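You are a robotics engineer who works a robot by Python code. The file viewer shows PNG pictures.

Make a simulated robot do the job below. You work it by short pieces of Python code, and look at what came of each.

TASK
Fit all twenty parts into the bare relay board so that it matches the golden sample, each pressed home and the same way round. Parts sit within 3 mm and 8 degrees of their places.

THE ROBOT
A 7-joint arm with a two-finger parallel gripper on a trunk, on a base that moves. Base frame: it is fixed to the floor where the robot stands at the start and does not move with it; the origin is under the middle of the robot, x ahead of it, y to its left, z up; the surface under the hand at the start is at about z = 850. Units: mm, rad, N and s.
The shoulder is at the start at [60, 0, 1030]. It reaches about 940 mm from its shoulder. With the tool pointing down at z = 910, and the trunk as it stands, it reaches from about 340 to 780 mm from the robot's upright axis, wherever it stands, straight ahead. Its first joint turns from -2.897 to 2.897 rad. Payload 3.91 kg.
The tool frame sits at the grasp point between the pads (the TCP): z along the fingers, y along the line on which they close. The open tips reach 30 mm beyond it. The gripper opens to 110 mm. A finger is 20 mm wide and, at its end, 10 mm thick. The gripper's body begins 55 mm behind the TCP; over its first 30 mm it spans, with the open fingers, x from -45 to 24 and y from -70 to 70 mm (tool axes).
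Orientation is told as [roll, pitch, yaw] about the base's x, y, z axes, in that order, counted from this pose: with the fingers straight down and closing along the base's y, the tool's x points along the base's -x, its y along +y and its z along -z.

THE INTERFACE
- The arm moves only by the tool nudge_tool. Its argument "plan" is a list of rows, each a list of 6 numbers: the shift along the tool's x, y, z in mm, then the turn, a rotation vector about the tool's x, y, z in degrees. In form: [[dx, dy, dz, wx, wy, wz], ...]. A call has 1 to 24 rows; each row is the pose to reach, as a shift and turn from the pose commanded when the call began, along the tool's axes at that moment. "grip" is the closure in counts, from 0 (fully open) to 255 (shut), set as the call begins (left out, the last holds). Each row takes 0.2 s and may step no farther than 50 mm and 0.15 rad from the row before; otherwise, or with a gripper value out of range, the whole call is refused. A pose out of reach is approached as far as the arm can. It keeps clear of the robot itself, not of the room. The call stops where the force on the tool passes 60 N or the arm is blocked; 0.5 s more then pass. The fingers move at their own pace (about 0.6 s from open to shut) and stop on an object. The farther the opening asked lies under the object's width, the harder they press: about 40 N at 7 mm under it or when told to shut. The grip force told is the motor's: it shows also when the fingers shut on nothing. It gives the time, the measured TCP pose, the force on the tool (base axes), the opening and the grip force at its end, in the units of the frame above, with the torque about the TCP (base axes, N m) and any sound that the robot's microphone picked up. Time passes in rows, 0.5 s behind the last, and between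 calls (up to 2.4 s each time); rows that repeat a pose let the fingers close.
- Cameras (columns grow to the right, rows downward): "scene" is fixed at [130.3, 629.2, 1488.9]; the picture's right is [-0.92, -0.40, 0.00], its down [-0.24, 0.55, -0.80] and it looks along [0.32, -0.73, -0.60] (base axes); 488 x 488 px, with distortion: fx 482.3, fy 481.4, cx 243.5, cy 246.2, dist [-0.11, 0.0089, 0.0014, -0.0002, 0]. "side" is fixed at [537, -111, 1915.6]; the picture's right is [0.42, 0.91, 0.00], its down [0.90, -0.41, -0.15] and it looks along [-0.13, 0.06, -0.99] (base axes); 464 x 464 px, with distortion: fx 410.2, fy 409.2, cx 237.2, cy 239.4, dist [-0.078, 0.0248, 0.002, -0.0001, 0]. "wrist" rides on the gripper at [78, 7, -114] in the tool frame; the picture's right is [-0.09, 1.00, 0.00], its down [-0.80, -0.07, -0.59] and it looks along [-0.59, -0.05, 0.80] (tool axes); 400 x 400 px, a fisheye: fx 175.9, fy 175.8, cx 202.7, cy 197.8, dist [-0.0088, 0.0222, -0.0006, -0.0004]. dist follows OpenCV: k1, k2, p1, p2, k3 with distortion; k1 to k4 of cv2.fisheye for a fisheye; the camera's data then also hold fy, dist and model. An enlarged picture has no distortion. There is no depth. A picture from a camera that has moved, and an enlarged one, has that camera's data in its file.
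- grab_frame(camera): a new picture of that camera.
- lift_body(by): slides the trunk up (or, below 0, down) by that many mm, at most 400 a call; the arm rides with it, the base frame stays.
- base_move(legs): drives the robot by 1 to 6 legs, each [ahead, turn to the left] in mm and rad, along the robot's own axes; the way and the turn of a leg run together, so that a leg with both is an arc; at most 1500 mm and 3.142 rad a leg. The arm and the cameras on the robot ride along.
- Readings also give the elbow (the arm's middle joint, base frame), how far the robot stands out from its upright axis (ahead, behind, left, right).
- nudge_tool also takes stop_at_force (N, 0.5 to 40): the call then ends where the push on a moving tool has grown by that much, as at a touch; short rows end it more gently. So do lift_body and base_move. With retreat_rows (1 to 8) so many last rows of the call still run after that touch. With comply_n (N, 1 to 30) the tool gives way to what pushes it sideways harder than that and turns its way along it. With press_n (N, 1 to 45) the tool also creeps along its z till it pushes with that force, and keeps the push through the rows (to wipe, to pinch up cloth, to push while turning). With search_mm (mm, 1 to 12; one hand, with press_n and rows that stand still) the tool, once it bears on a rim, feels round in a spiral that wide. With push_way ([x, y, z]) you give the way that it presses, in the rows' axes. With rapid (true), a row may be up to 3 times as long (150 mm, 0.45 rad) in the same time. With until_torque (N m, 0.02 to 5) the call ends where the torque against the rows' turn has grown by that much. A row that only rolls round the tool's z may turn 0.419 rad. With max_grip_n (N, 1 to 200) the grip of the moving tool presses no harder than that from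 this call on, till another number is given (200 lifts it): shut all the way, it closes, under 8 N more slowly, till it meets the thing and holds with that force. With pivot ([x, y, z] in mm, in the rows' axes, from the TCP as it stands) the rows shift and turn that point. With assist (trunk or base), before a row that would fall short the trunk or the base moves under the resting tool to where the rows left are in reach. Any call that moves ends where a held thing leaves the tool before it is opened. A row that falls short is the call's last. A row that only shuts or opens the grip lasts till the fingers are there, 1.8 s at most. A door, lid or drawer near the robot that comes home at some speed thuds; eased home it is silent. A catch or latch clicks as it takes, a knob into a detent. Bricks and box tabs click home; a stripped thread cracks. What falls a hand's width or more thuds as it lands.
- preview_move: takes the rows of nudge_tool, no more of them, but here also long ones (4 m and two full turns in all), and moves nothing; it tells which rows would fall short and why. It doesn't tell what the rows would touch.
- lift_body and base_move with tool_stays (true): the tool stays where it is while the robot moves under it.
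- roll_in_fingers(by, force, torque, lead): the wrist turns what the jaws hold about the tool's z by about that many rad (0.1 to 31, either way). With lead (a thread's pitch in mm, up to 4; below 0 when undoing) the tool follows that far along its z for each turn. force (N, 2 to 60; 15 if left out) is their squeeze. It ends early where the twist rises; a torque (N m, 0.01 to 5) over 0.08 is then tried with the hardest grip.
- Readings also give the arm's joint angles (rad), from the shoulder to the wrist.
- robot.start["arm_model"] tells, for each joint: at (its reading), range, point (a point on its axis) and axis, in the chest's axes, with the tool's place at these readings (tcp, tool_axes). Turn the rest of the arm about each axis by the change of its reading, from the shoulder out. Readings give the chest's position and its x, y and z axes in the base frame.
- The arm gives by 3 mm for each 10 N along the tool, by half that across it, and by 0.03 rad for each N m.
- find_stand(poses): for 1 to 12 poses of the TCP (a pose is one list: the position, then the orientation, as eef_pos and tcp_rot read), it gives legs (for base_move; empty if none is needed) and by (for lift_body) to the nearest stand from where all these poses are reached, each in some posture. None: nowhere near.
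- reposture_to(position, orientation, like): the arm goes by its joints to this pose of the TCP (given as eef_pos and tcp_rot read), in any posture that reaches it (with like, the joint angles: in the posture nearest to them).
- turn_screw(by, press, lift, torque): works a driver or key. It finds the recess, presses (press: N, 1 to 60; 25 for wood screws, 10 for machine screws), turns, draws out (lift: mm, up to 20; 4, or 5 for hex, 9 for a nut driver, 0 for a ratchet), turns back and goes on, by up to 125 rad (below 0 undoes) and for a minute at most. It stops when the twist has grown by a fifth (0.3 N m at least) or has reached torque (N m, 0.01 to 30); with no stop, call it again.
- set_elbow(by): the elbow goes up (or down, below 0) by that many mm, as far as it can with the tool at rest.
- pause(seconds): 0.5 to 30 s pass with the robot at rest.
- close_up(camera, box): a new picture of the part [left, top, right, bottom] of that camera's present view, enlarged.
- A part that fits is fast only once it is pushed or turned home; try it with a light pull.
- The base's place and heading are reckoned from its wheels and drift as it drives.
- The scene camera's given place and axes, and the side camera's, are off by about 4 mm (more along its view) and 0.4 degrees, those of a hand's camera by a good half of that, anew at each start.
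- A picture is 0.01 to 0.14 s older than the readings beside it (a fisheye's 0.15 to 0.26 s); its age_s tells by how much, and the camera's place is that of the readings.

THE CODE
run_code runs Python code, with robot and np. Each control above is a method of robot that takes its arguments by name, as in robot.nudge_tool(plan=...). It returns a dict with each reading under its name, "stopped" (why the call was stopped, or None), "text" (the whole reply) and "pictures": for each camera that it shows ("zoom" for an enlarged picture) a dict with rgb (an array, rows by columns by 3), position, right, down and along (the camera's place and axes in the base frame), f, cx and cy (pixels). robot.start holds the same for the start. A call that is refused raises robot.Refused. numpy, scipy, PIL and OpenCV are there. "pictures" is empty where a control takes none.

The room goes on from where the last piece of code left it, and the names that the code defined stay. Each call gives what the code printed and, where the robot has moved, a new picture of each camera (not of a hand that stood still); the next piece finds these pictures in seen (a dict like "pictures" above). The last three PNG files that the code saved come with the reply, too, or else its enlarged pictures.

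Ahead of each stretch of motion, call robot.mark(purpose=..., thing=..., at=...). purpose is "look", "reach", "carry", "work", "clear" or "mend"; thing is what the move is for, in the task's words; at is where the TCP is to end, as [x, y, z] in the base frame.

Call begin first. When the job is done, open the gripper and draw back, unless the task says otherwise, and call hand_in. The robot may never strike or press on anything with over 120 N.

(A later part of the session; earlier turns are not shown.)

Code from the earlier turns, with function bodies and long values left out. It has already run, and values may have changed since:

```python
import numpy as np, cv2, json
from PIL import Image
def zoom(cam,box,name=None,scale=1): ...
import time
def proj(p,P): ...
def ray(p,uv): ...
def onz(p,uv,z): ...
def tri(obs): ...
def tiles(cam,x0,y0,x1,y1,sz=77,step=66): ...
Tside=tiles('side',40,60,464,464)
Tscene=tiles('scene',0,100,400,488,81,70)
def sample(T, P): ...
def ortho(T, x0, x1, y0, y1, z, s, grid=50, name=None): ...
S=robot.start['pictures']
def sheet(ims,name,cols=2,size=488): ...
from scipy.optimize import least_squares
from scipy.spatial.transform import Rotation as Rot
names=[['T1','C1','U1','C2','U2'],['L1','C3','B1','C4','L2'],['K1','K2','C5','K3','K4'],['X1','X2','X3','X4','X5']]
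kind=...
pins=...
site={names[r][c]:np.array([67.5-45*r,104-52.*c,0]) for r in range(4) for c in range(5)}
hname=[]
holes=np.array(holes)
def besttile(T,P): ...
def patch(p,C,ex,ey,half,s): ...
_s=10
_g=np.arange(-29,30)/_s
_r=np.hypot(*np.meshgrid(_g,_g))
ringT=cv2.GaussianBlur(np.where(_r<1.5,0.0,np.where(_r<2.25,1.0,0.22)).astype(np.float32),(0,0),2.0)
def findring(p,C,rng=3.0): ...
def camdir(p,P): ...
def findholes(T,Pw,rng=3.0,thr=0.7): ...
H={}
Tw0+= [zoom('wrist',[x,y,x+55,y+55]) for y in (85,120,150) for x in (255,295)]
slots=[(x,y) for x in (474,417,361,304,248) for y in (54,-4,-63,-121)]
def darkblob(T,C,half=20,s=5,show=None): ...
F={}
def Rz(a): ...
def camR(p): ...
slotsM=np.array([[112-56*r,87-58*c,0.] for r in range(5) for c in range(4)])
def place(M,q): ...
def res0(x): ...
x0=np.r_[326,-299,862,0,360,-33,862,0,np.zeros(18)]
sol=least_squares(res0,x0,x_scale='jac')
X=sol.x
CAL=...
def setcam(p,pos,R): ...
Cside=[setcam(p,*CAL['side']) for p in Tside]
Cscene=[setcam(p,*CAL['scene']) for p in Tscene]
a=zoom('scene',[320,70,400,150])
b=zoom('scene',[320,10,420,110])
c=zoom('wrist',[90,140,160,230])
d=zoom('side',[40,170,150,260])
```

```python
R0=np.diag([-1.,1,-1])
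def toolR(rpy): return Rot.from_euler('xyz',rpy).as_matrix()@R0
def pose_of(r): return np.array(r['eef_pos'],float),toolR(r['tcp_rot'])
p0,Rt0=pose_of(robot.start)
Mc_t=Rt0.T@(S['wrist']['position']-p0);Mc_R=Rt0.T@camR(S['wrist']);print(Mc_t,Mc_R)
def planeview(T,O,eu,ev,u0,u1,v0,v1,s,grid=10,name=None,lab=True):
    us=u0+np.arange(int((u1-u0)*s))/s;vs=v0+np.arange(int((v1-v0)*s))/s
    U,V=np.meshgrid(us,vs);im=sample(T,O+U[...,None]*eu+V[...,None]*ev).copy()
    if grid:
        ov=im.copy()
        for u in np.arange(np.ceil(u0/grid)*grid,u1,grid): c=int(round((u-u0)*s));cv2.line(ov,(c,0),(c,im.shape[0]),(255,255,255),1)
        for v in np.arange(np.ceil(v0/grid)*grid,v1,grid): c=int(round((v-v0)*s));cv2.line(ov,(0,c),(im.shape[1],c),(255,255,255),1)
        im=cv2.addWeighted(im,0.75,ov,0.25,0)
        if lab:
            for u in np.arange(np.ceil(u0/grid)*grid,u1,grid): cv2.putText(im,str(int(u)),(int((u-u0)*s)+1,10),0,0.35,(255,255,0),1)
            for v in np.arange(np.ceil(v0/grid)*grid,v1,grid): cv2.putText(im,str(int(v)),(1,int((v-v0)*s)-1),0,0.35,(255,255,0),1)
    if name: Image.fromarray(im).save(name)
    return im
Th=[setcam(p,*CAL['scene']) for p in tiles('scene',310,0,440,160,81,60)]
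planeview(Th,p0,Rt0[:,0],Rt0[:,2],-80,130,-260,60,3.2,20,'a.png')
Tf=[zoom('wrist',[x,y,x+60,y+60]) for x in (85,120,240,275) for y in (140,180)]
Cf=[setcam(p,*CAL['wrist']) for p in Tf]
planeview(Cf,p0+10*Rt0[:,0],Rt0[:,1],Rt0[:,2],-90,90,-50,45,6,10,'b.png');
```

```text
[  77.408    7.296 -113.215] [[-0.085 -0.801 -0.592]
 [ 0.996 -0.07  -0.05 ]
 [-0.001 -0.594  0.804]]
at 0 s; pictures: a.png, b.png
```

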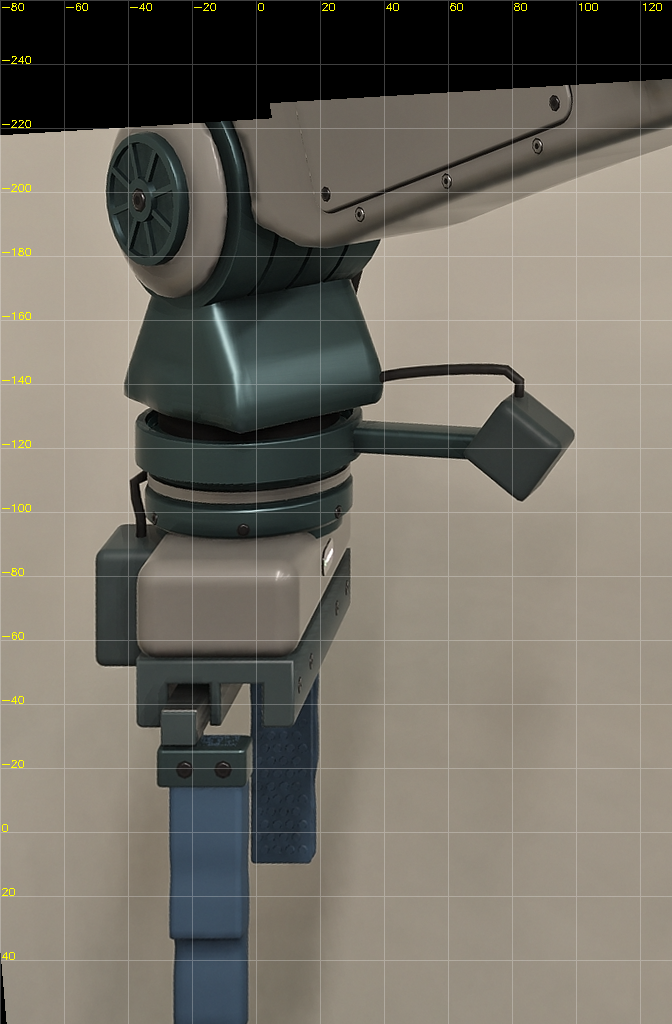

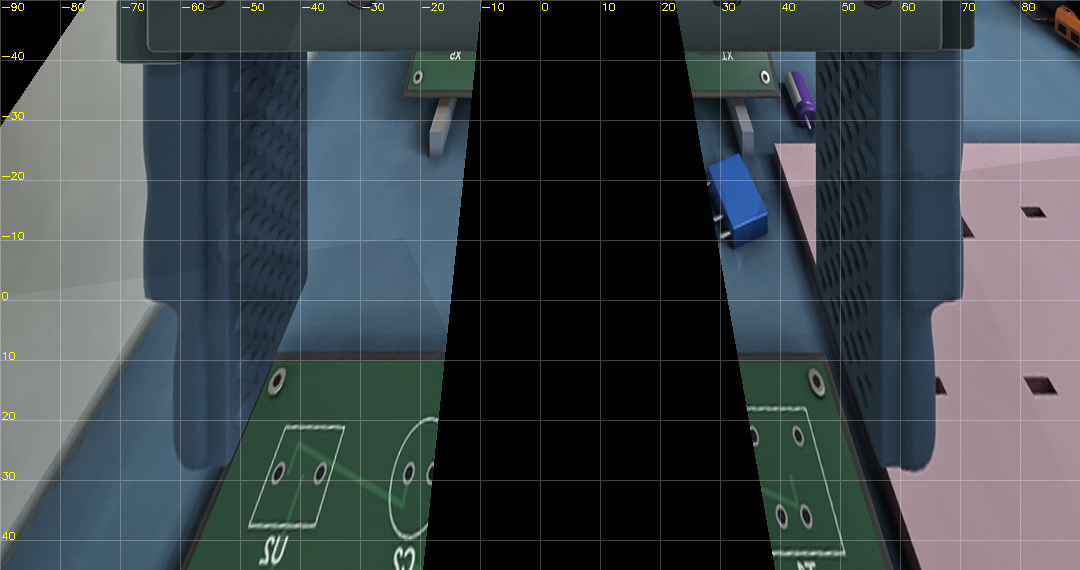

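```python
def topview(T,c,z,half=25,s=9,grid=10):
    # up=+x, left=+y ; labels: u = -(y-cy), v = -(x-cx)
    return planeview(T,np.array([c[0],c[1],z],float),np.array([0,-1.,0]),np.array([-1.,0,0]),-half,half,-half,half,s,grid)
L=[]
for c,z in (((497,-257),863),((482,-186),863),((570,-38),868),((752,-23),864),((625,84),864),((684,-96),861),((535,-114),858),((358,124),857),((410,150),857)):
    L.append(topview(Cside,c,z))
sheet(L,'a.png',3,450)
def crop(T,P,half=28,s=8):
    P=np.array(P,float);p=T[0];d=P-p['position'];d/=np.linalg.norm(d);eu=np.cross(d,[0,0,1.]);eu/=np.linalg.norm(eu);ev=np.cross(d,eu)
    return planeview(T,P,eu,ev,-half,half,-half,half,s,0)
L=[crop(Cscene,P) for P in ((497,-257,857),(482,-186,857),(570,-38,858),(752,-23,857),(625,84,857),(684,-96,861),(535,-114,858),(358,124,857),(410,150,857))]
sheet(L,'b.png',3,448)
```

```text
at 0 s; pictures: a.png, b.png
```

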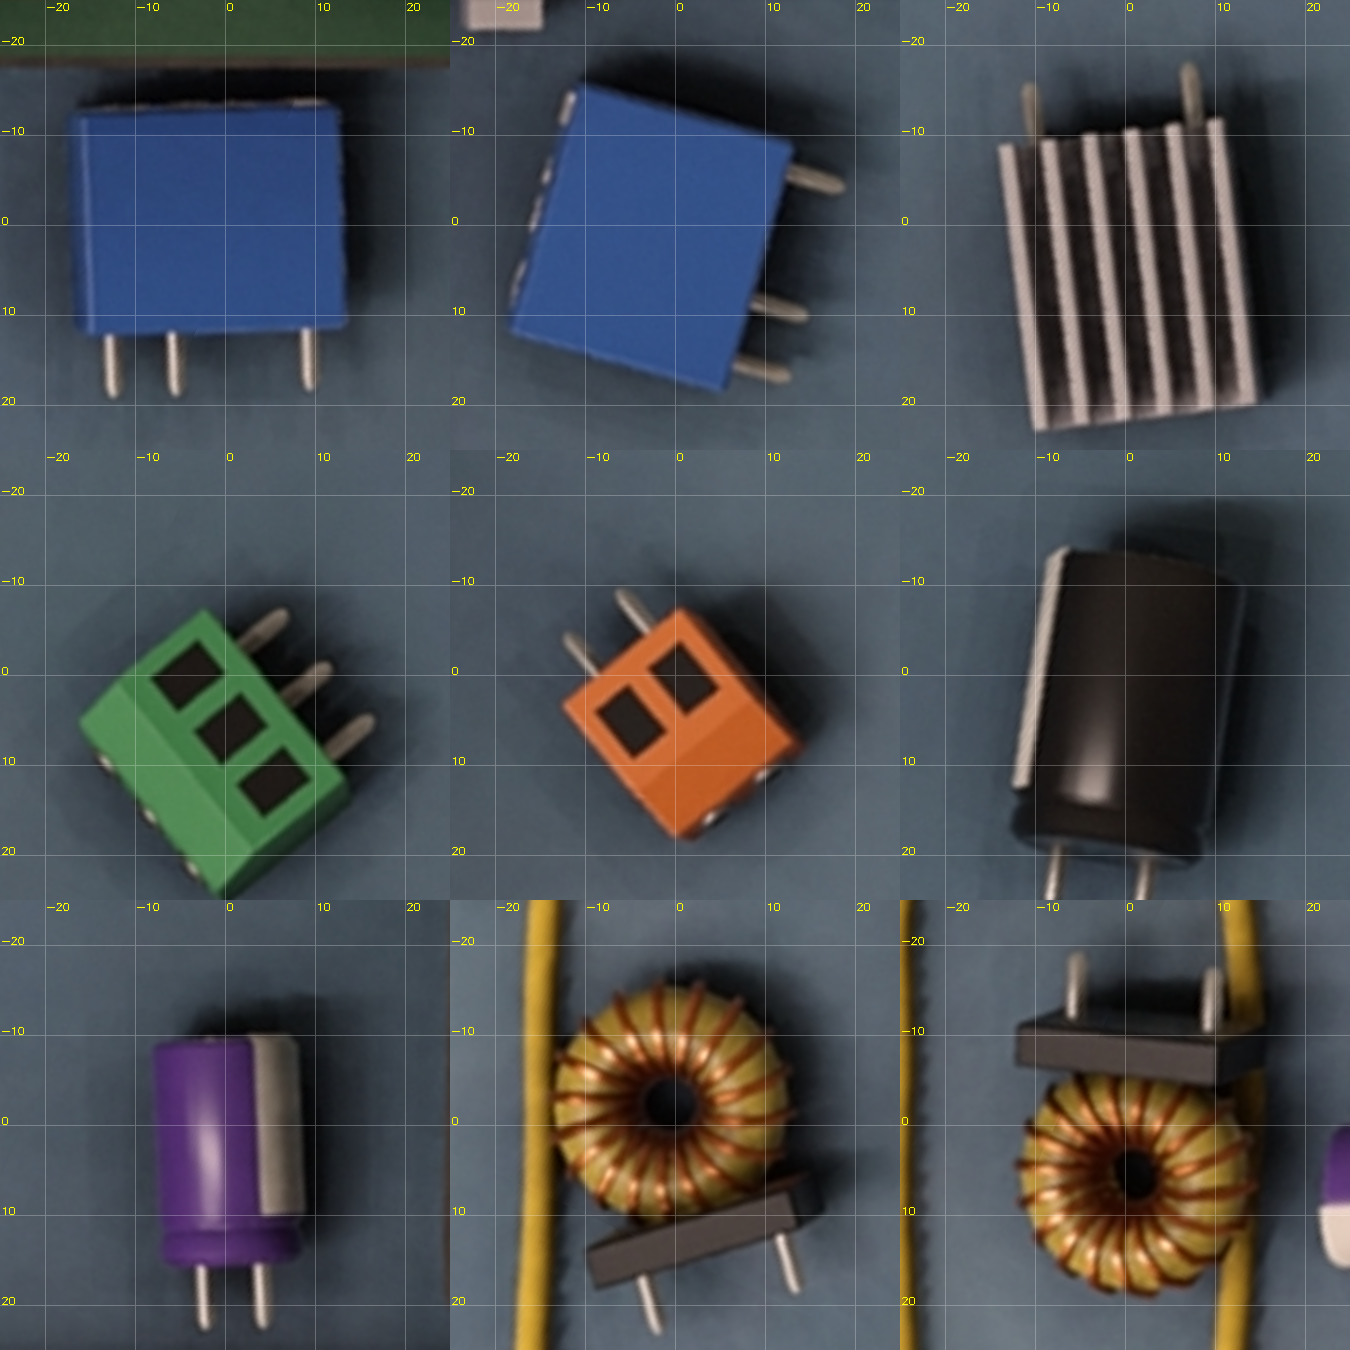

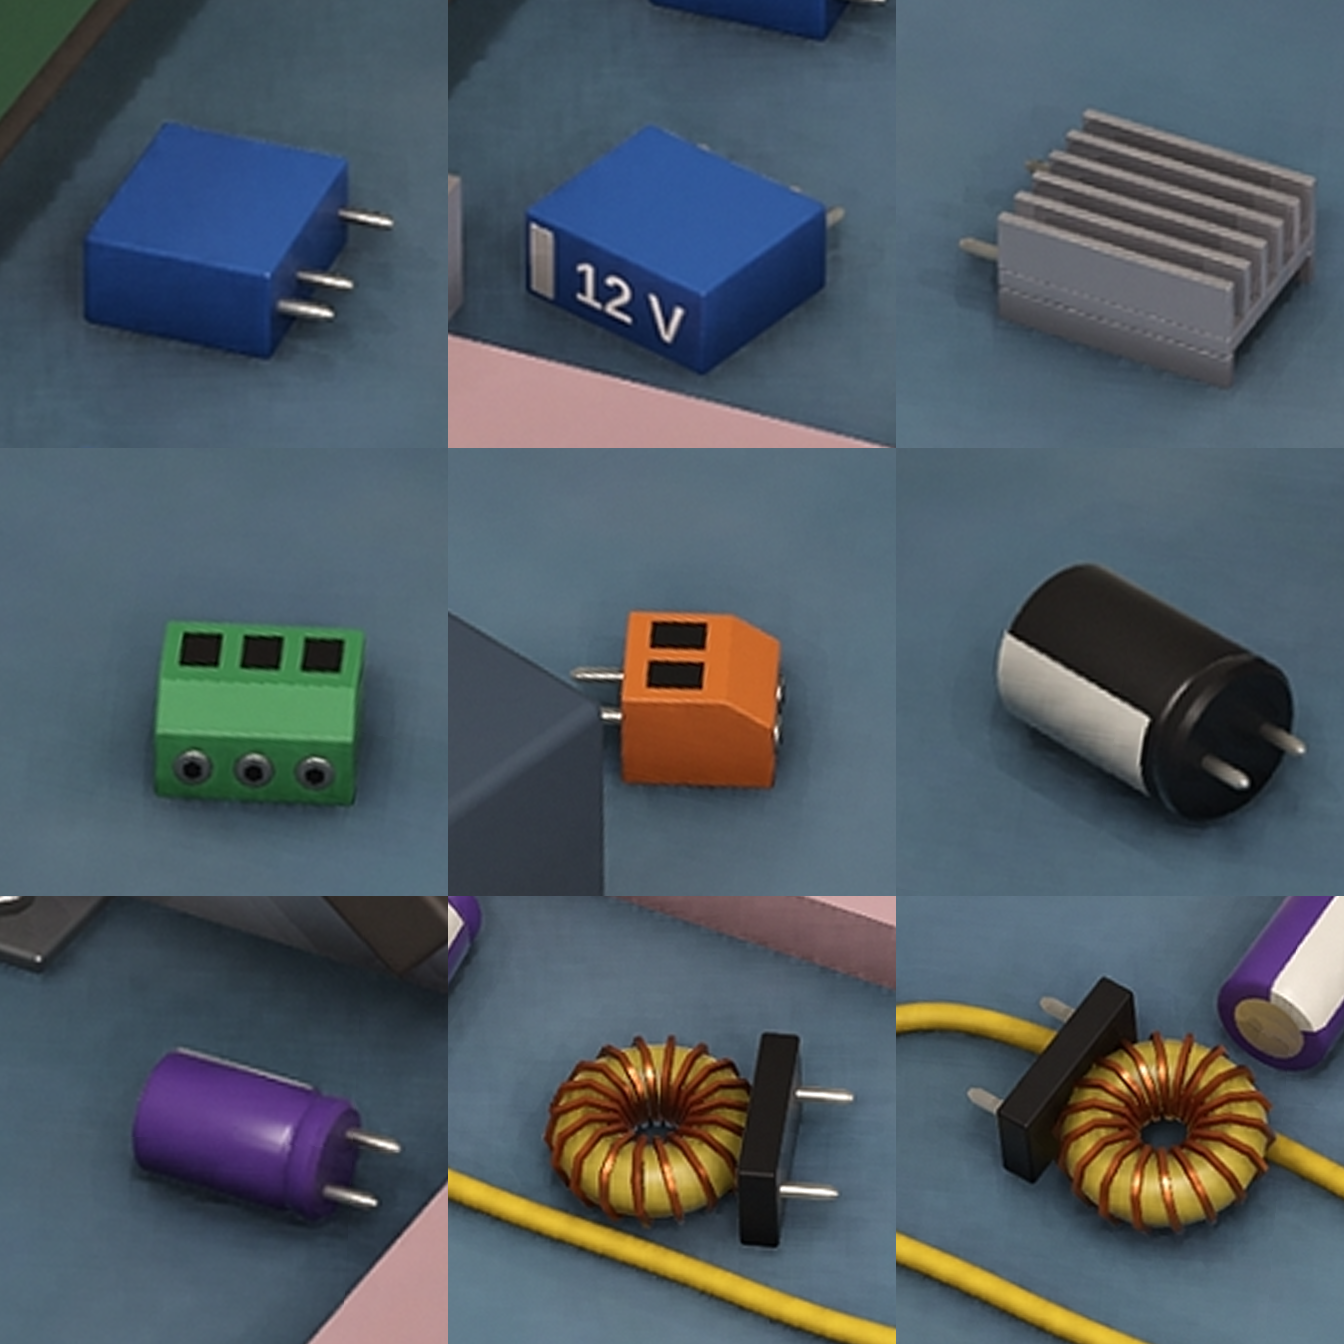

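```python
lib=r'''
from scipy.spatial import ConvexHull
from scipy.ndimage import map_coordinates
DIM={'K':dict(a=12.7,b=29,h=25),'U':dict(a=18,b=24.5,h=32),'X3':dict(a=13.6,b=24.5,h=18,hc=11,xc=-2),'X2':dict(a=13.6,b=17,h=18,hc=11,xc=-2),
     'CB':dict(r=11,h=33),'CS':dict(r=8,h=25),'B':dict(r=11,h=16),'L':dict(a=14,b=24,hb=4,r=13,t=11,zc=16),'T':dict(a=27,b=32,h=26)}
PINL=7.0;PINR=0.95
def prism(prof,b):
    n=len(prof);V=np.array([[x,s*b/2,z] for s in(1,-1) for x,z in prof],float)
    E=[(i,(i+1)%n) for i in range(n)]+[(n+i,n+(i+1)%n) for i in range(n)]+[(i,n+i) for i in range(n)]
    return V,[(V[i],V[j]) for i,j in E]
def hull(V):
    e=ConvexHull(V).equations;return np.unique(e.round(5),axis=0)
def cylV(c,ax,r,h,n=20):
    ax=np.array(ax,float);u=np.cross(ax,[0,1,0.]) if abs(ax[1])<.9 else np.cross(ax,[1,0,0.]);u/=np.linalg.norm(u);v=np.cross(ax,u)
    a=np.arange(n)*2*np.pi/n;ring=r*(np.cos(a)[:,None]*u+np.sin(a)[:,None]*v)+c
    return np.vstack([ring,ring+ax*h])
def rect(x,y0,y1,z0,z1):
    P=[np.array(p,float) for p in((x,y0,z0),(x,y1,z0),(x,y1,z1),(x,y0,z1))];return [(P[i],P[(i+1)%4]) for i in range(4)]
def geom(k,d=None):
    d=d or DIM[k];L=[];B=[];C=[];CY=[]
    if k in('K','T'):
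        a=d['a']/2;V,L=prism([(-a,0),(a,0),(a,d['h']),(-a,d['h'])],d['b']);B=[V]
    elif k=='U':
        a=d['a']/2;b=d['b']/2;V,E=prism([(-a,0),(a,0),(a,d['h']),(-a,d['h'])],d['b']);B=[V];L=E[:8]+[e for e in E[8:] if e[0][0]>0]
        for i in range(6):
            for s in(-.75,.75):
                y=(-b+.75)+i*(2*b-1.5)/5+s
                if abs(y)<b-.1: L.append((np.array([a,y,0]),np.array([a,y,d['h']])))
        L=[e for e in L if not(abs(e[0][1]-e[1][1])>5)]
        for i in range(6):
            y=(-b+.75)+i*(2*b-1.5)/5
            for z in(0,d['h']): L.append((np.array([a,y-.4,z]),np.array([a,y+.4,z])))
    elif k in('X3','X2'):
        a=d['a']/2;V,L=prism([(-a,0),(a,0),(a,d['h']),(d['xc'],d['h']),(-a,d['hc'])],d['b']);B=[V]
        for _,y in pins[k]:
            L+=rect(-a-.05,y-d.get('w',2.5),y+d.get('w',2.5),d.get('z0',2.7),d.get('z1',9.0))
            C.append((np.array([d.get('xs',2.3),y,d['h']+.3]),d.get('rs',2.5)))
    elif k in('CB','CS','B'):
        r=d['r'];h=d['h'];B=[cylV(np.zeros(3),[0,0,1],r,h)];CY.append((np.zeros(3),r,5 if k!='B' else 1,h-1.5))
        C+=[(np.array([0,0,.35]),r-.35),(np.array([0,0,h-.35]),r-.35)]
        if k!='B':
            C.append((np.array([0,0,h+.1]),r*d.get('q',.62)))
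            for s in(1,-1):
                a=s*d.get('w',.66);q=np.array([(r+.1)*np.sin(a),(r+.1)*np.cos(a),0]);L.append((q+[0,0,7],q+[0,0,h-2]))
        else: C.append((np.array([0,0,h+.1]),d.get('rh',1.7)))
    elif k=='L':
        a=d['a']/2;V,L=prism([(-a,0),(a,0),(a,d['hb']),(-a,d['hb'])],d['b']);B=[V,cylV(np.array([-d['t']/2,0,d['zc']]),[1,0,0],d['r']-.5,d['t'])]
    for x,y in pins[k]: CY.append((np.array([x,y,0.]),PINR,-d.get('pl',PINL)+1.2,-.5))
    return dict(L=L,B=B,C=C,CY=CY,k=k,d=d)
def samples(g,cam,step=1.0,withpins=True):
    P=[];T=[];W=[]
    def seg(a,b,w=1.,st=step,n=None):
        l=np.linalg.norm(b-a);m=n or max(1,int((l-1.5)/st));t=(np.arange(m)+.5)/m
        if l>3: t=(.9+t*(l-1.8))/l
        P.append(a+t[:,None]*(b-a));T.append(np.tile((b-a)/l,(m,1)));W.append(np.full(m,w))
    for i,(a,b) in enumerate(g['L']): seg(a,b,n=g.get('nL',{}).get(i))
    for c,r in g['C']:
        m=36 if r>4 else 12;a=np.arange(m)*2*np.pi/m;P.append(c+r*np.c_[np.cos(a),np.sin(a),0*a]);T.append(np.c_[-np.sin(a),np.cos(a),0*a]);W.append(np.ones(m))
    for c,r,z0,z1 in g['CY']:
        if r<2 and not withpins: continue
        v=cam[:2]-c[:2];D=np.linalg.norm(v);a0=np.arctan2(v[1],v[0]);da=np.arccos(min(1,r/max(D,1e-6)))
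        for s in(1,-1):
            q=c+r*np.array([np.cos(a0+s*da),np.sin(a0+s*da),0]);seg(q+[0,0,z0],q+[0,0,z1],2. if r<2 else 1.,n=6 if r<2 else 16)
        if r<2:
            w=cam-c;w/=np.linalg.norm(w);dn=np.array([0,0,-1.]);dn=dn-w*(dn@w);dn/=max(np.linalg.norm(dn),1e-6)
            P.append((c+[0,0,z0-1.2+r]+dn*r)[None]);T.append(np.cross(w,dn)[None]);W.append(np.array([3.]))
    return np.vstack(P),np.vstack(T),np.concatenate(W)
def blocked(P,cam,eqs,shrink=.3):
    D=cam-P;out=np.zeros(len(P),bool)
    for e in eqs:
        num=-(P@e[:,:3].T+e[:,3]+shrink);den=D@e[:,:3].T
        with np.errstate(divide='ignore',invalid='ignore'): t=num/den
        lo=np.where(den<0,t,-np.inf).max(1);hi=np.where(den>0,t,np.inf).min(1)
        out|=(np.maximum(lo,0)<np.minimum(hi,1))
    return out
def freeze(g):
    g['nL']={i:max(1,int(np.linalg.norm(b-a)-1.5)) for i,(a,b) in enumerate(g['L'])};return g['nL']
def visible(g,t,R,p,occ=(),withpins=True):
    cam=R.T@(p['position']-t);P,T,W=samples(g,cam,withpins=withpins)
    if 'eq' not in g: g['eq']=[hull(V) for V in g['B']]
    m=~blocked(P,cam,g['eq'],.45 if g['k'] in('CB','CS','B') else .12)
    Pw=P@R.T+t
    if len(occ): m&=~blocked(Pw,p['position'],occ,-.6)
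    uv=proj(p,Pw);H_,W_=p['rgb'].shape[:2];m&=(uv[:,0]>6)&(uv[:,0]<W_-7)&(uv[:,1]>6)&(uv[:,1]<H_-7)
    return P,T,W,m
def edgefind(p,Pw,Tw,rng):
    uv=proj(p,Pw);tt=proj(p,Pw+.1*Tw)-uv;ln=np.linalg.norm(tt,axis=1);tt/=np.maximum(ln,1e-9)[:,None];nn=np.c_[-tt[:,1],tt[:,0]]
    sc=p['f']/((Pw-p['position'])@p['along']).mean()
    if '_g' not in p: p['_g']=cv2.GaussianBlur(np.sqrt(p['rgb'].astype(np.float32)+8)*16,(0,0),0.7)
    Rr=max(rng*sc,2.5);s=np.arange(-Rr-1,Rr+1.01,.5);pr=0
    for o in(-1,0,1):
        Q=(uv[:,None]+o*tt[:,None]+s[None,:,None]*nn[:,None]).astype(np.float32)
        pr=pr+cv2.remap(p['_g'],Q[...,0],Q[...,1],cv2.INTER_LINEAR,borderMode=cv2.BORDER_REPLICATE)/3
    G=np.linalg.norm(pr[:,2:]-pr[:,:-2],axis=2);s=s[1:-1]
    pk=np.zeros_like(G,bool);pk[:,1:-1]=(G[:,1:-1]>=G[:,:-2])&(G[:,1:-1]>G[:,2:])
    Sx=np.where(pk,np.sqrt(G)*np.exp(-.5*(s/(Rr*.6))**2),0);j=Sx.argmax(1).clip(1,len(s)-2);i=np.arange(len(j))
    a,b,c=G[i,j-1],G[i,j],G[i,j+1];d=s[j]+.5*np.clip((a-c)/np.minimum(2*(a-2*b+c),-1e-6),-1,1)
    w=np.clip((b-2.)/10,0,1)*(Sx.max(1)>0)*(ln>.02*sc)
    return uv+d[:,None]*nn,nn,w,sc
def fitparts(items,free=(),sched=(2.5,1.6,1.0,.7,.5),withpins=True):
    # items: dict(k,t,R,views=[(pic,occ)],prior=(t0,R0,st(3),sr(3)) in part axes); free: [(kind,key)]
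    for rng in sched:
        O=[]
        for it in items:
            g=geom(it['k']);nL=freeze(g);o=[]
            for p,occ in it['views']:
                P,T,W,m=visible(g,it['t'],it['R'],p,occ,withpins)
                if m.sum()<4: continue
                q,nn,w,sc=edgefind(p,P[m]@it['R'].T+it['t'],T[m]@it['R'].T,rng)
                o.append((p,m,q,nn,np.sqrt(w*W[m]),sc,P))
            O.append((nL,o))
        def f(x):
            r=[];dd={k:dict(v) for k,v in DIM.items()}
            for j,(k,key) in enumerate(free):
                for kk in k.split('+'): dd[kk][key]=DIM[kk][key]+x[6*len(items)+j]
            for i,(it,(nL,o)) in enumerate(zip(items,O)):
                t=it['t']+it['R']@x[6*i:6*i+3];R=it['R']@Rot.from_rotvec(x[6*i+3:6*i+6]).as_matrix()
                if free: g=geom(it['k'],dd[it['k']]);g['nL']=nL
                for p,m,q,nn,w,sc,P in o:
                    if free: P=samples(g,R.T@(p['position']-t),withpins=withpins)[0]
                    e=((proj(p,P[m]@R.T+t)-q)*nn).sum(1)/sc;sg=max(.12,.6/sc);c=max(rng/3,sg*1.3)
                    r.append(w*np.sign(e)*c*np.sqrt(np.log1p((e/c)**2))/sg/2.5)
                if 'prior' in it:
                    t0,R0_,st,sr=it['prior'];r.append(R0_.T@(t-t0)/st);r.append(Rot.from_matrix(R0_.T@R).as_rotvec()/sr)
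            r.append(x[6*len(items):]/np.array([.15 if key=='q' or (key=='w' and k[0]=='C') else 2. for k,key in free]))
            return np.concatenate(r)
        s=least_squares(f,np.zeros(6*len(items)+len(free)),x_scale=np.r_[np.tile([1,1,1,.05,.05,.05],len(items)),np.ones(len(free))],max_nfev=8)
        x=s.x
        for i,it in enumerate(items):
            it['t']=it['t']+it['R']@x[6*i:6*i+3];it['R']=it['R']@Rot.from_rotvec(x[6*i+3:6*i+6]).as_matrix()
        for j,(k,key) in enumerate(free):
            for kk in k.split('+'): DIM[kk][key]+=x[6*len(items)+j]
    try:
        cov=np.linalg.inv(s.jac.T@s.jac)
        for i,it in enumerate(items): it['sd']=np.sqrt(np.diag(cov))[6*i:6*i+6]*[1,1,1,57.3,57.3,57.3]
    except Exception: pass
    return float(np.sqrt(np.mean(s.fun**2)))
def overlay(it,vi,half=27,size=440,withpins=True,extra=None,centre=None):
    p,occ=it['views'][vi];g=geom(it['k']);P,T,W,m=visible(g,it['t'],it['R'],p,occ,withpins)
    c=it['t']+it['R']@[0,0,9.] if centre is None else centre
    uc=proj(p,c)[0];sc=p['f']/((c-p['position'])@p['along']);k=size/(2*half*sc)
    M=np.array([[k,0,size/2-k*uc[0]],[0,k,size/2-k*uc[1]]]);im=cv2.warpAffine(p['rgb'],M,(size,size),flags=cv2.INTER_CUBIC)
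    if m.any():
        for u in proj(p,P[m]@it['R'].T+it['t']): cv2.circle(im,tuple(int(round(16*v)) for v in M@[u[0],u[1],1]),14,(0,255,255) if it['k'][0]!='X' else (255,0,255),-1,cv2.LINE_AA,4)
    if extra is not None:
        for u in proj(p,extra): cv2.drawMarker(im,tuple(int(round(v)) for v in M@[u[0],u[1],1]),(255,255,0),cv2.MARKER_CROSS,9,1)
    return im
def fixview(cam,P,sz=None):
    p=setcam(S[cam],*CAL[cam]);uv=proj(p,P)[0];W=p['rgb'].shape[0];sz=sz or W//6
    x=int(np.clip(uv[0]-sz/2,0,W-sz));y=int(np.clip(uv[1]-sz/2,0,W-sz))
    return setcam(zoom(cam,[x,y,x+sz,y+sz]),*CAL[cam])
def lying(c,az,up,k,zc=None):
    # c: xy of the bottom face's centre, az: azimuth (deg) of the part's top, up: angle (deg) in the part's xy of the side that faces up
    a=np.radians(az);u=np.radians(up);z=np.array([np.cos(a),np.sin(a),0]);n=np.array([0,0,1.]);m=np.cross(z,n)
    x=np.cos(u)*n-np.sin(u)*m;y=np.cross(z,x);d=DIM[k]
    return np.array([c[0],c[1],zc or ZT+(d['r'] if k[0] in'CB' else d['a']/2)]),np.array([x,y,z]).T
'''
open('lib1.py','w').write(lib);exec(lib)
ZT=850.
init={'KB_a':('K',(485.3,-255.7),1.5,0),'KB_b':('K',(477.5,-195.5),75,0),'U_a':('U',(580.5,-36),187,0),'X3_a':('X3',(749.5,-28),127,180),'X2_a':('X2',(627,89.5),220,180),
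'CB_a':('CB',(664.5,-94),-6,5),'CS_c':('CS',(519.5,-114.7),1,150),'L_a':('L',(343,121.5),15,0),'L_b':('L',(421,148),175,0)}
PART={}
for n,(k,c,az,up) in init.items():
    t,R=lying(c,az,up,k);cc=t+R@[0,0,10.]
    PART[n]=dict(k=k,t=t,R=R,views=[(fixview('side',cc),()),(fixview('scene',cc),())])
sheet([overlay(PART[n],0) for n in init],'a.png',3,440);sheet([overlay(PART[n],1) for n in init],'b.png',3,440)
```

```text
at 0 s; pictures: a.png, b.png
```

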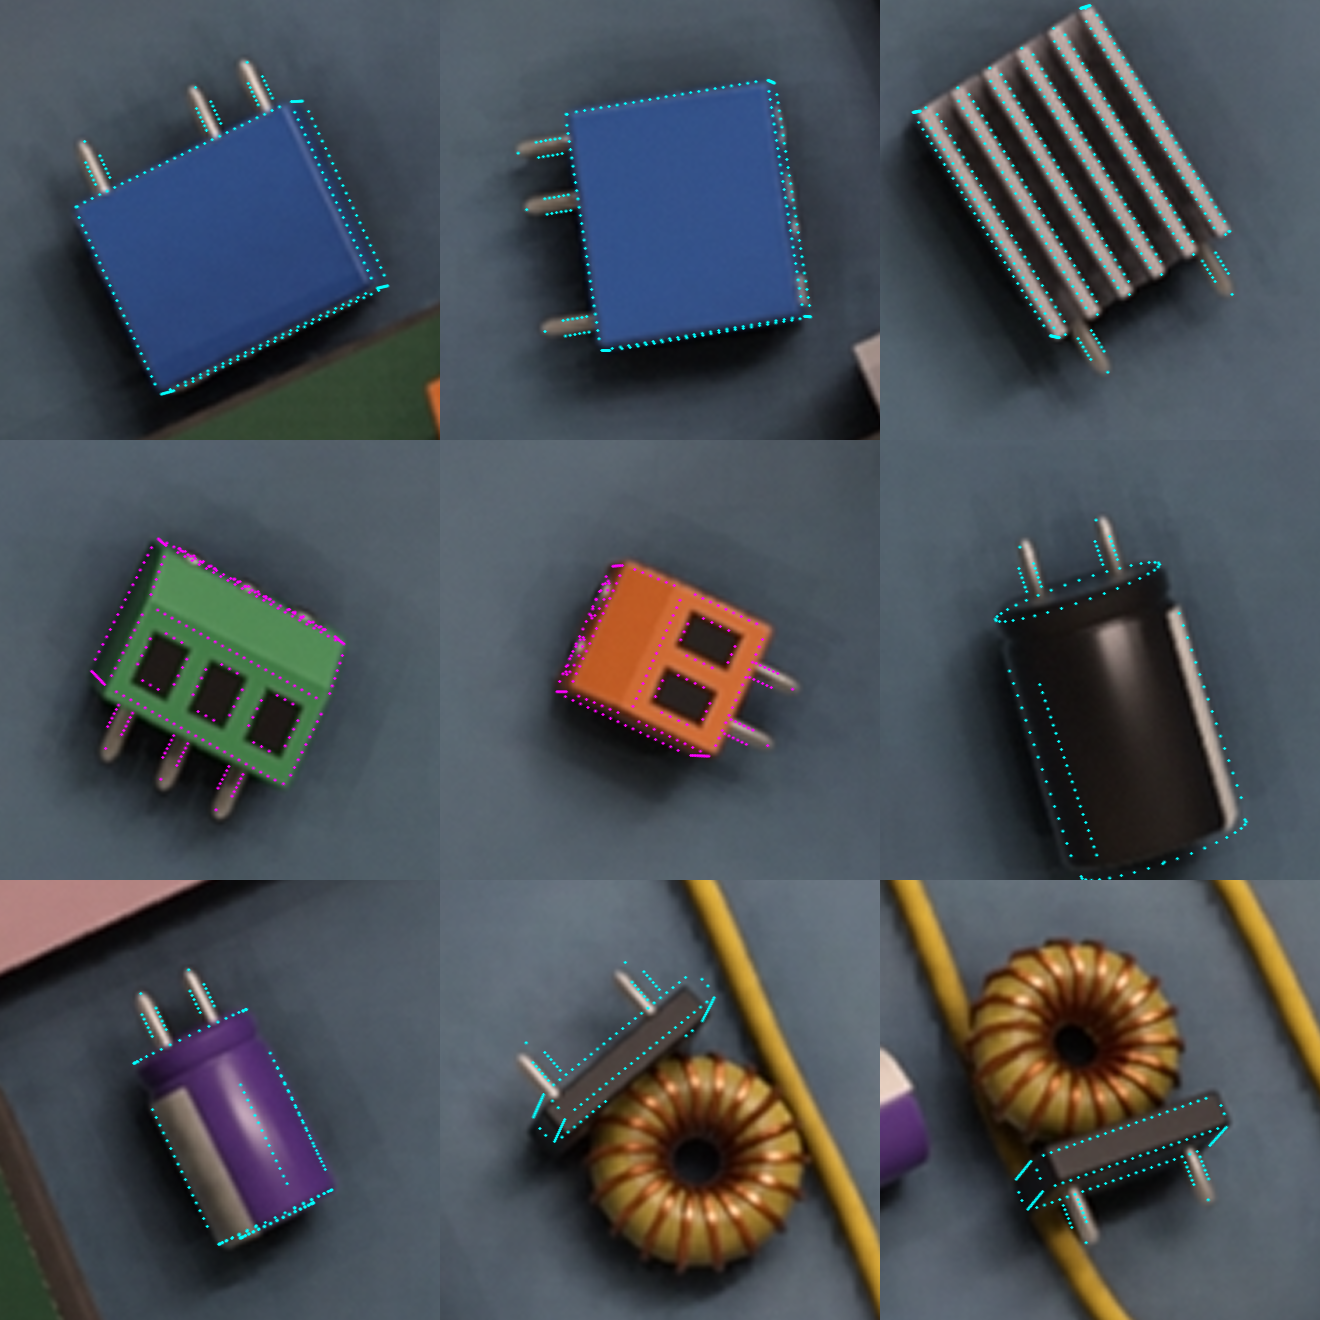

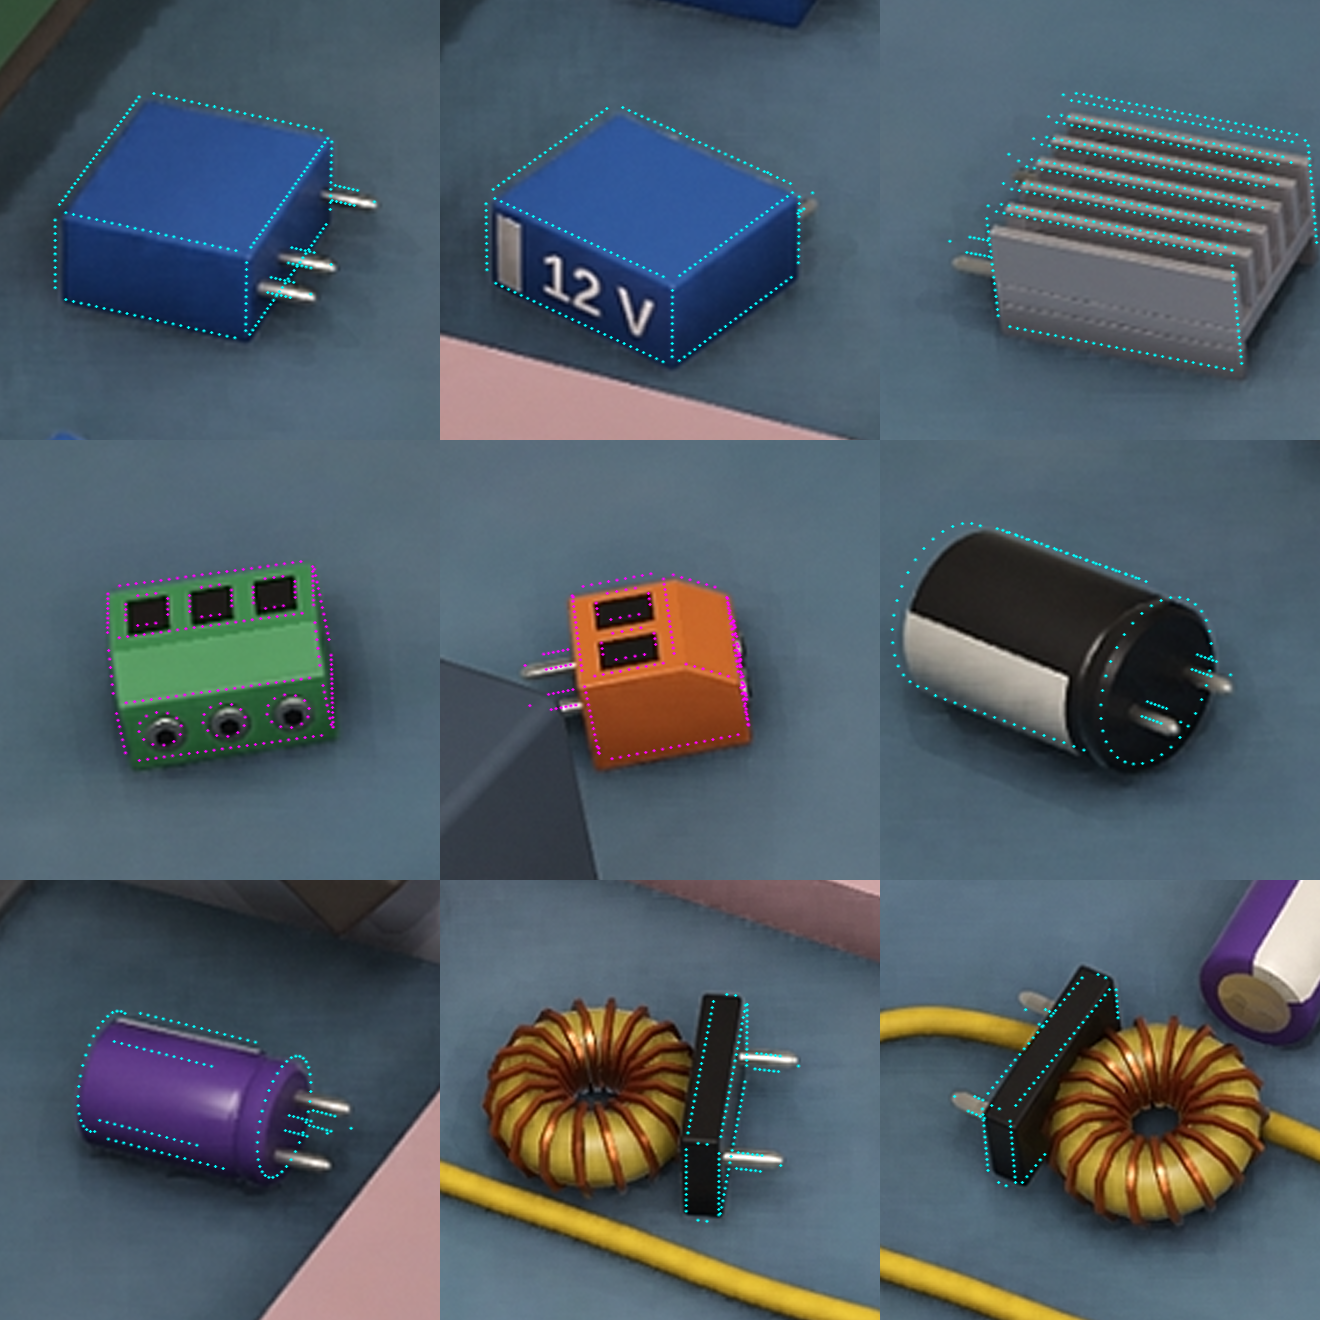

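```python
init['CB_a']=('CB',(664.5,-94),-6,178);init['CS_c']=('CS',(519.5,-114.7),1,32);init['L_a']=('L',(344.5,120.5),15,0)
for n,(k,c,az,up) in init.items():
    PART[n]['t'],PART[n]['R']=lying(c,az,up,k);PART[n]['t'][2]-=1.2
PART['U_a']['t'][2]-=1.5
its=[PART[n] for n in init]
print(fitparts(its,sched=(2.0,1.5,1.0)))
fr=[('K','a'),('K','b'),('K','h'),('U','a'),('U','b'),('U','h'),('X3+X2','a'),('X3','b'),('X2','b'),('X3+X2','h'),('X3+X2','hc'),('X3+X2','xc'),('CB','r'),('CB','h'),('CS','r'),('CS','h'),('L','a'),('L','b'),('L','hb'),('X3+X2','w'),('X3+X2','z0'),('X3+X2','z1'),('X3+X2','xs'),('X3+X2','rs'),('CB','w'),('CS','w')]
for k in('X3','X2'): DIM[k].update(w=2.5,z0=2.7,z1=9.,xs=2.3,rs=2.5)
for k in('CB','CS'): DIM[k].update(w=.62,q=.62)
t=time.time();print(fitparts(its,fr,sched=(1.4,1.0,.7)),time.time()-t)
for k,d in DIM.items(): print(k,{a:round(float(b),2) for a,b in d.items()})
def desc(n):
    it=PART[n];z=it['R'][:,2];up=it['R'][2]
    return f"{n}: t={it['t'].round(1)} az={np.degrees(np.arctan2(z[1],z[0])):.1f} el={np.degrees(np.arcsin(z[2])):.1f} up={np.degrees(np.arctan2(up[1],up[0])):.1f} sd={it.get('sd',np.zeros(6)).round(2)}"
for n in init: print(desc(n))
sheet([overlay(PART[n],0) for n in init],'a.png',3,440);sheet([overlay(PART[n],1) for n in init],'b.png',3,440)
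```

```text
0.43946323504973317
0.3223439615794366 37.98560404777527
K {'a': 12.09, 'b': 29.01, 'h': 25.02}
U {'a': 17.37, 'b': 24.83, 'h': 32.01}
X3 {'a': 13.83, 'b': 24.51, 'h': 18.92, 'hc': 9.76, 'xc': -3.1, 'w': 2.45, 'z0': 2.92, 'z1': 9.75, 'xs': 1.66, 'rs': 2.5}
X2 {'a': 13.83, 'b': 17.09, 'h': 18.92, 'hc': 9.76, 'xc': -3.1, 'w': 2.45, 'z0': 2.92, 'z1': 9.75, 'xs': 1.66, 'rs': 2.5}
CB {'r': 10.92, 'h': 32.07, 'w': 0.58, 'q': 0.62}
CS {'r': 7.95, 'h': 25.45, 'w': 0.6, 'q': 0.62}
B {'r': 11.0, 'h': 16.0}
L {'a': 13.89, 'b': 23.46, 'hb': 4.65, 'r': 13.0, 't': 11.0, 'zc': 16.0}
T {'a': 27.0, 'b': 32.0, 'h': 26.0}
KB_a: t=[ 485.3 -256.3  855.1] az=2.2 el=0.1 up=-0.3 sd=[0.11 0.08 0.07 0.3  0.42 0.38]
KB_b: t=[ 477.2 -195.6  855. ] az=74.4 el=0.9 up=-0.5 sd=[0.13 0.06 0.09 0.26 0.39 0.4 ]
U_a: t=[580.3 -36.  855.9] az=-173.0 el=-0.1 up=-0.1 sd=[0.13 0.06 0.12 0.18 0.26 0.31]
X3_a: t=[750.5 -28.5 855.7] az=129.4 el=-1.2 up=-179.8 sd=[0.16 0.07 0.09 0.28 0.68 0.43]
X2_a: t=[627.3  90.3 856. ] az=-140.4 el=-0.8 up=179.6 sd=[0.12 0.08 0.07 0.36 0.54 0.69]
CB_a: t=[664.3 -93.2 860.1] az=-9.7 el=-1.2 up=-179.9 sd=[0.13 0.1  0.12 0.36 0.42 1.17]
CS_c: t=[ 519.5 -114.8  856.2] az=1.9 el=0.6 up=33.2 sd=[0.15 0.08 0.12 0.36 0.6  2.77]
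L_a: t=[343.9 120.5 855.4] az=17.3 el=-0.0 up=-0.0 sd=[0.15 0.11 0.06 0.31 0.51 0.72]
L_b: t=[421.3 147.9 857.8] az=176.9 el=-4.3 up=-9.8 sd=[0.13 0.07 0.07 0.37 0.55 0.68]
at 0 s; pictures: a.png, b.png
```

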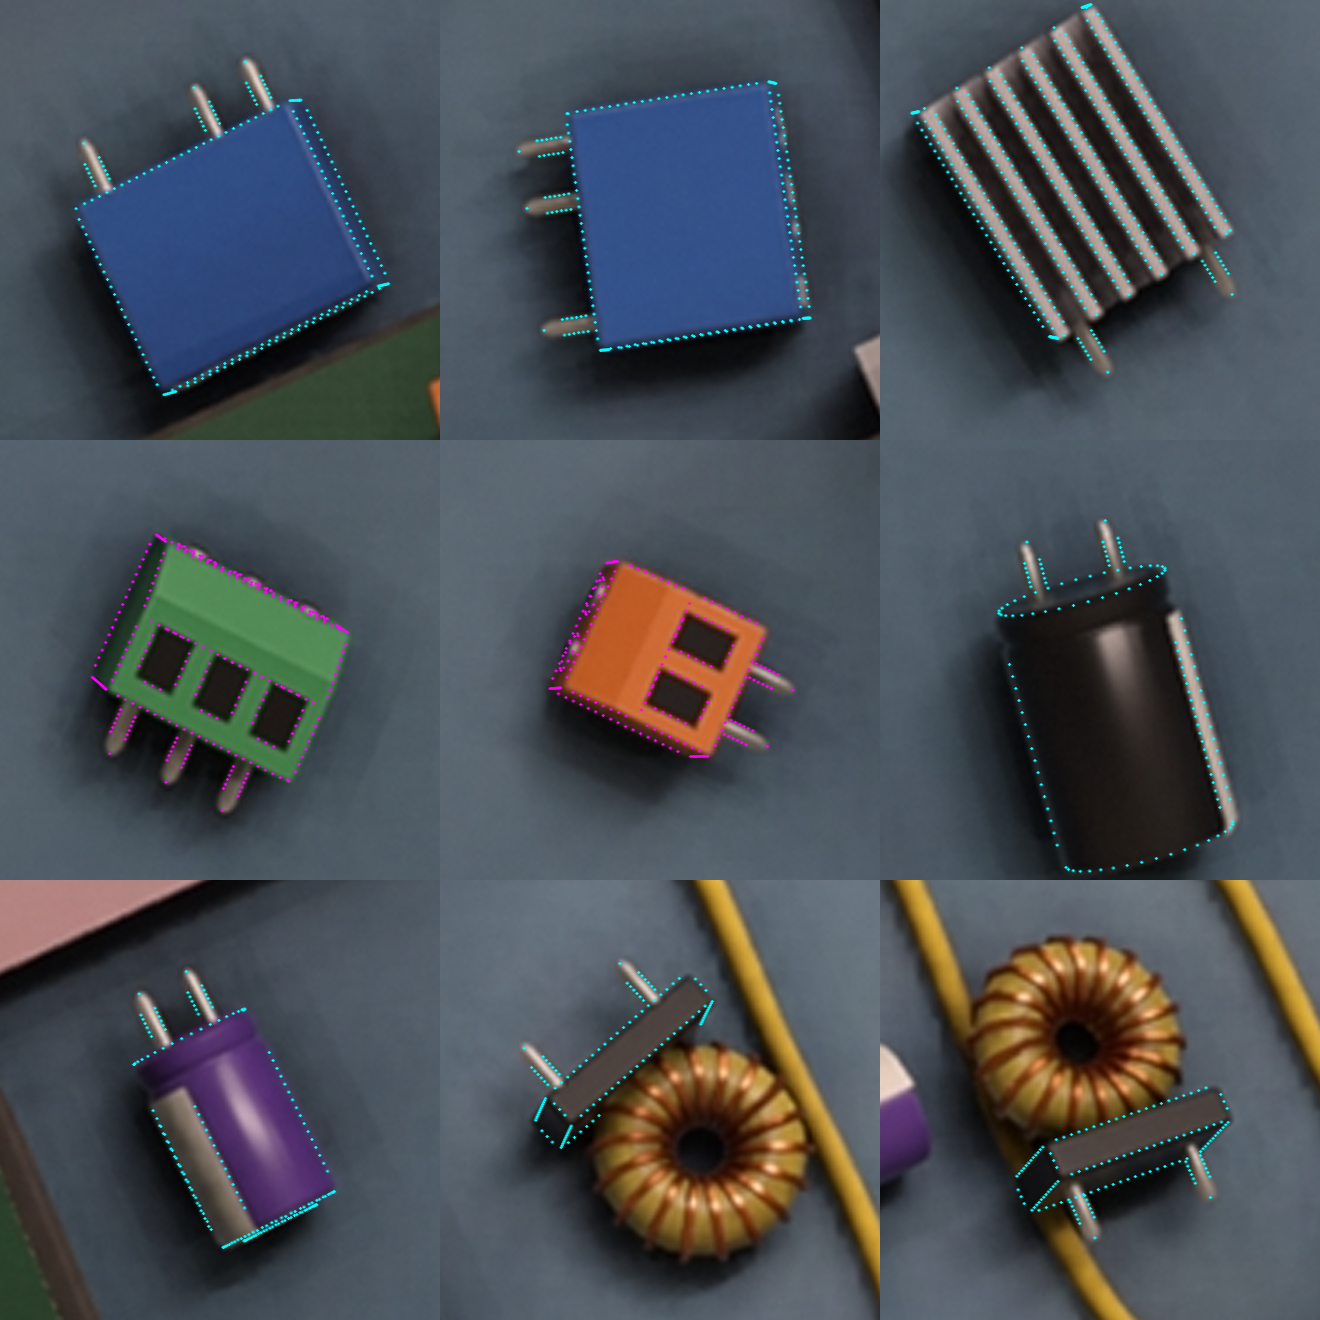

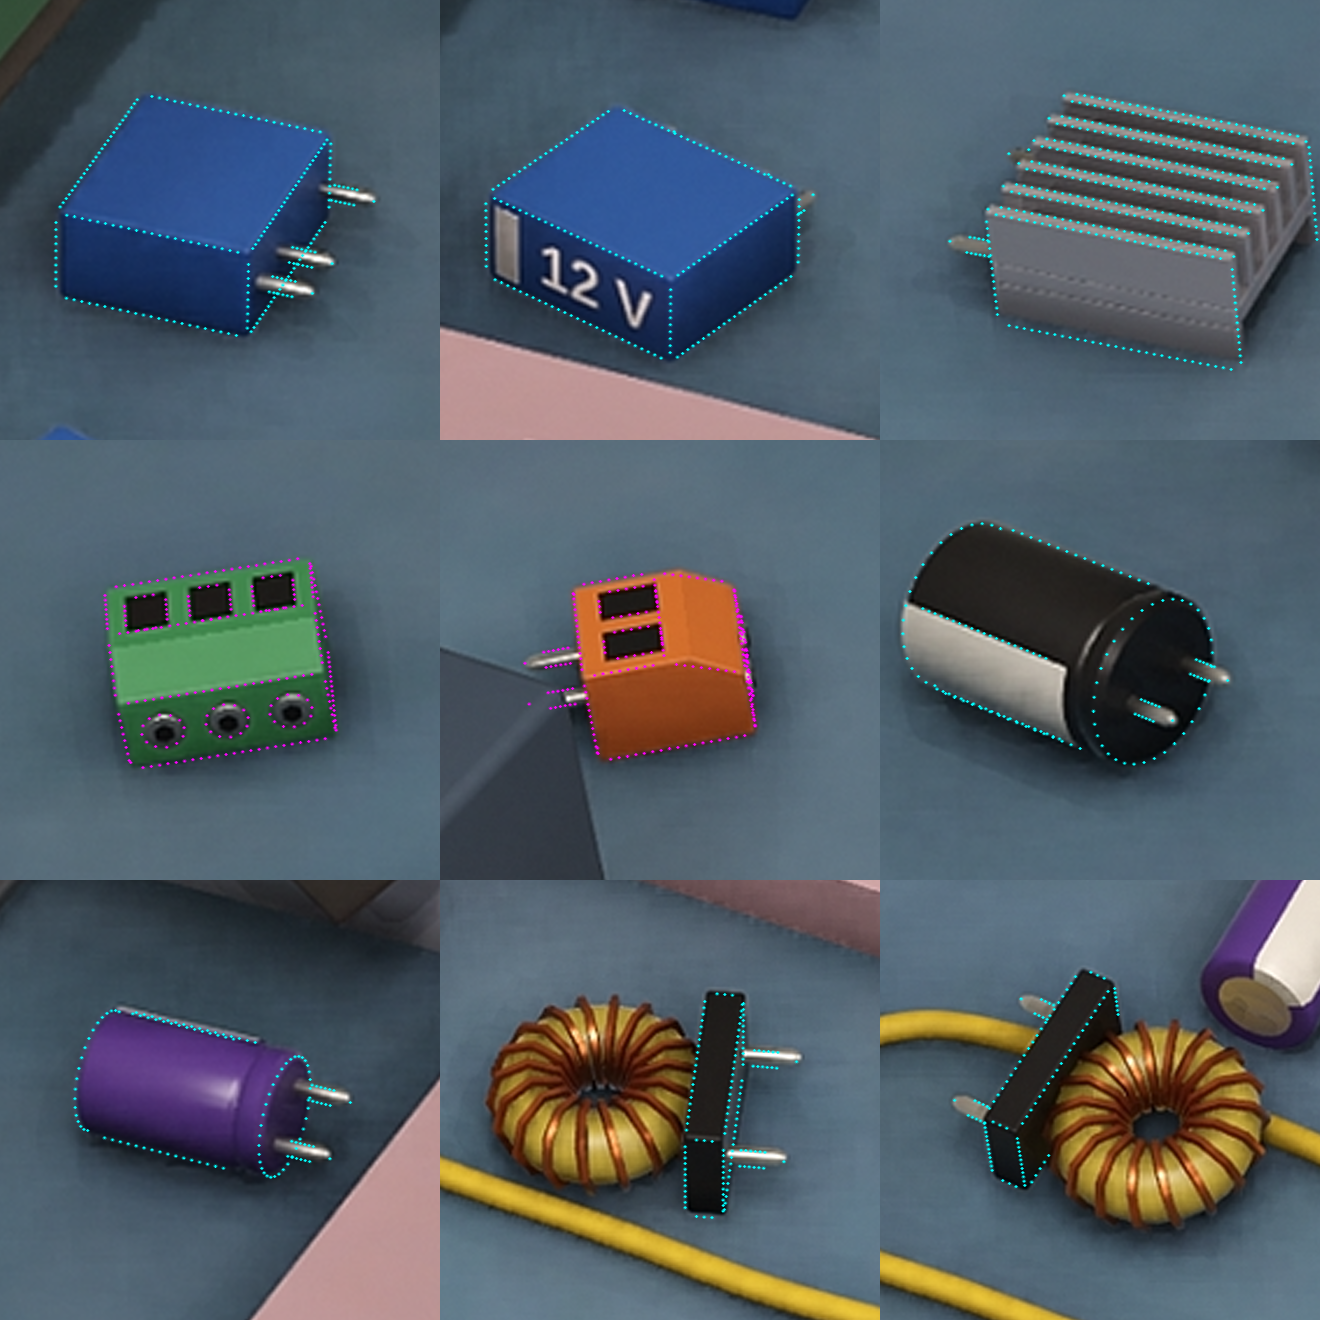

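```python
ZT=848.7
DIM['K'].update(a=12.3,b=29,h=25);DIM['U'].update(a=16,b=24.8,h=32)
for k in('X3','X2'): DIM[k].update(a=14,h=19,hc=11.8,xc=-3.0,z0=2.9,z1=9.7,w=2.45,xs=1.8)
DIM['X3']['b']=24.6;DIM['X2']['b']=17.;DIM['CB'].update(r=11,h=32);DIM['CS'].update(r=8,h=25.3);DIM['L'].update(a=14,b=23.6,hb=4.6)
rest={'U_b':(673,-14,858),'CS_a':(404,113,857),'CS_b':(409,217,857),'KR_a':(383,248,860),'X3_b':(335,255,860),'B':(291,107,865),'KR_b':(220,-208,868),'CB_b':(469,150,870),'X2_b':(579,148,865)}
V2={n:(fixview('side',np.array(c,float)),fixview('scene',np.array(c,float))) for n,c in rest.items()}
sheet([topview([V2[n][0]],c,c[2]) for n,c in rest.items()],'a.png',3,450)
sheet([crop([V2[n][1]],c) for n,c in rest.items()],'b.png',3,448)
```

```text
at 0 s; pictures: a.png, b.png
```

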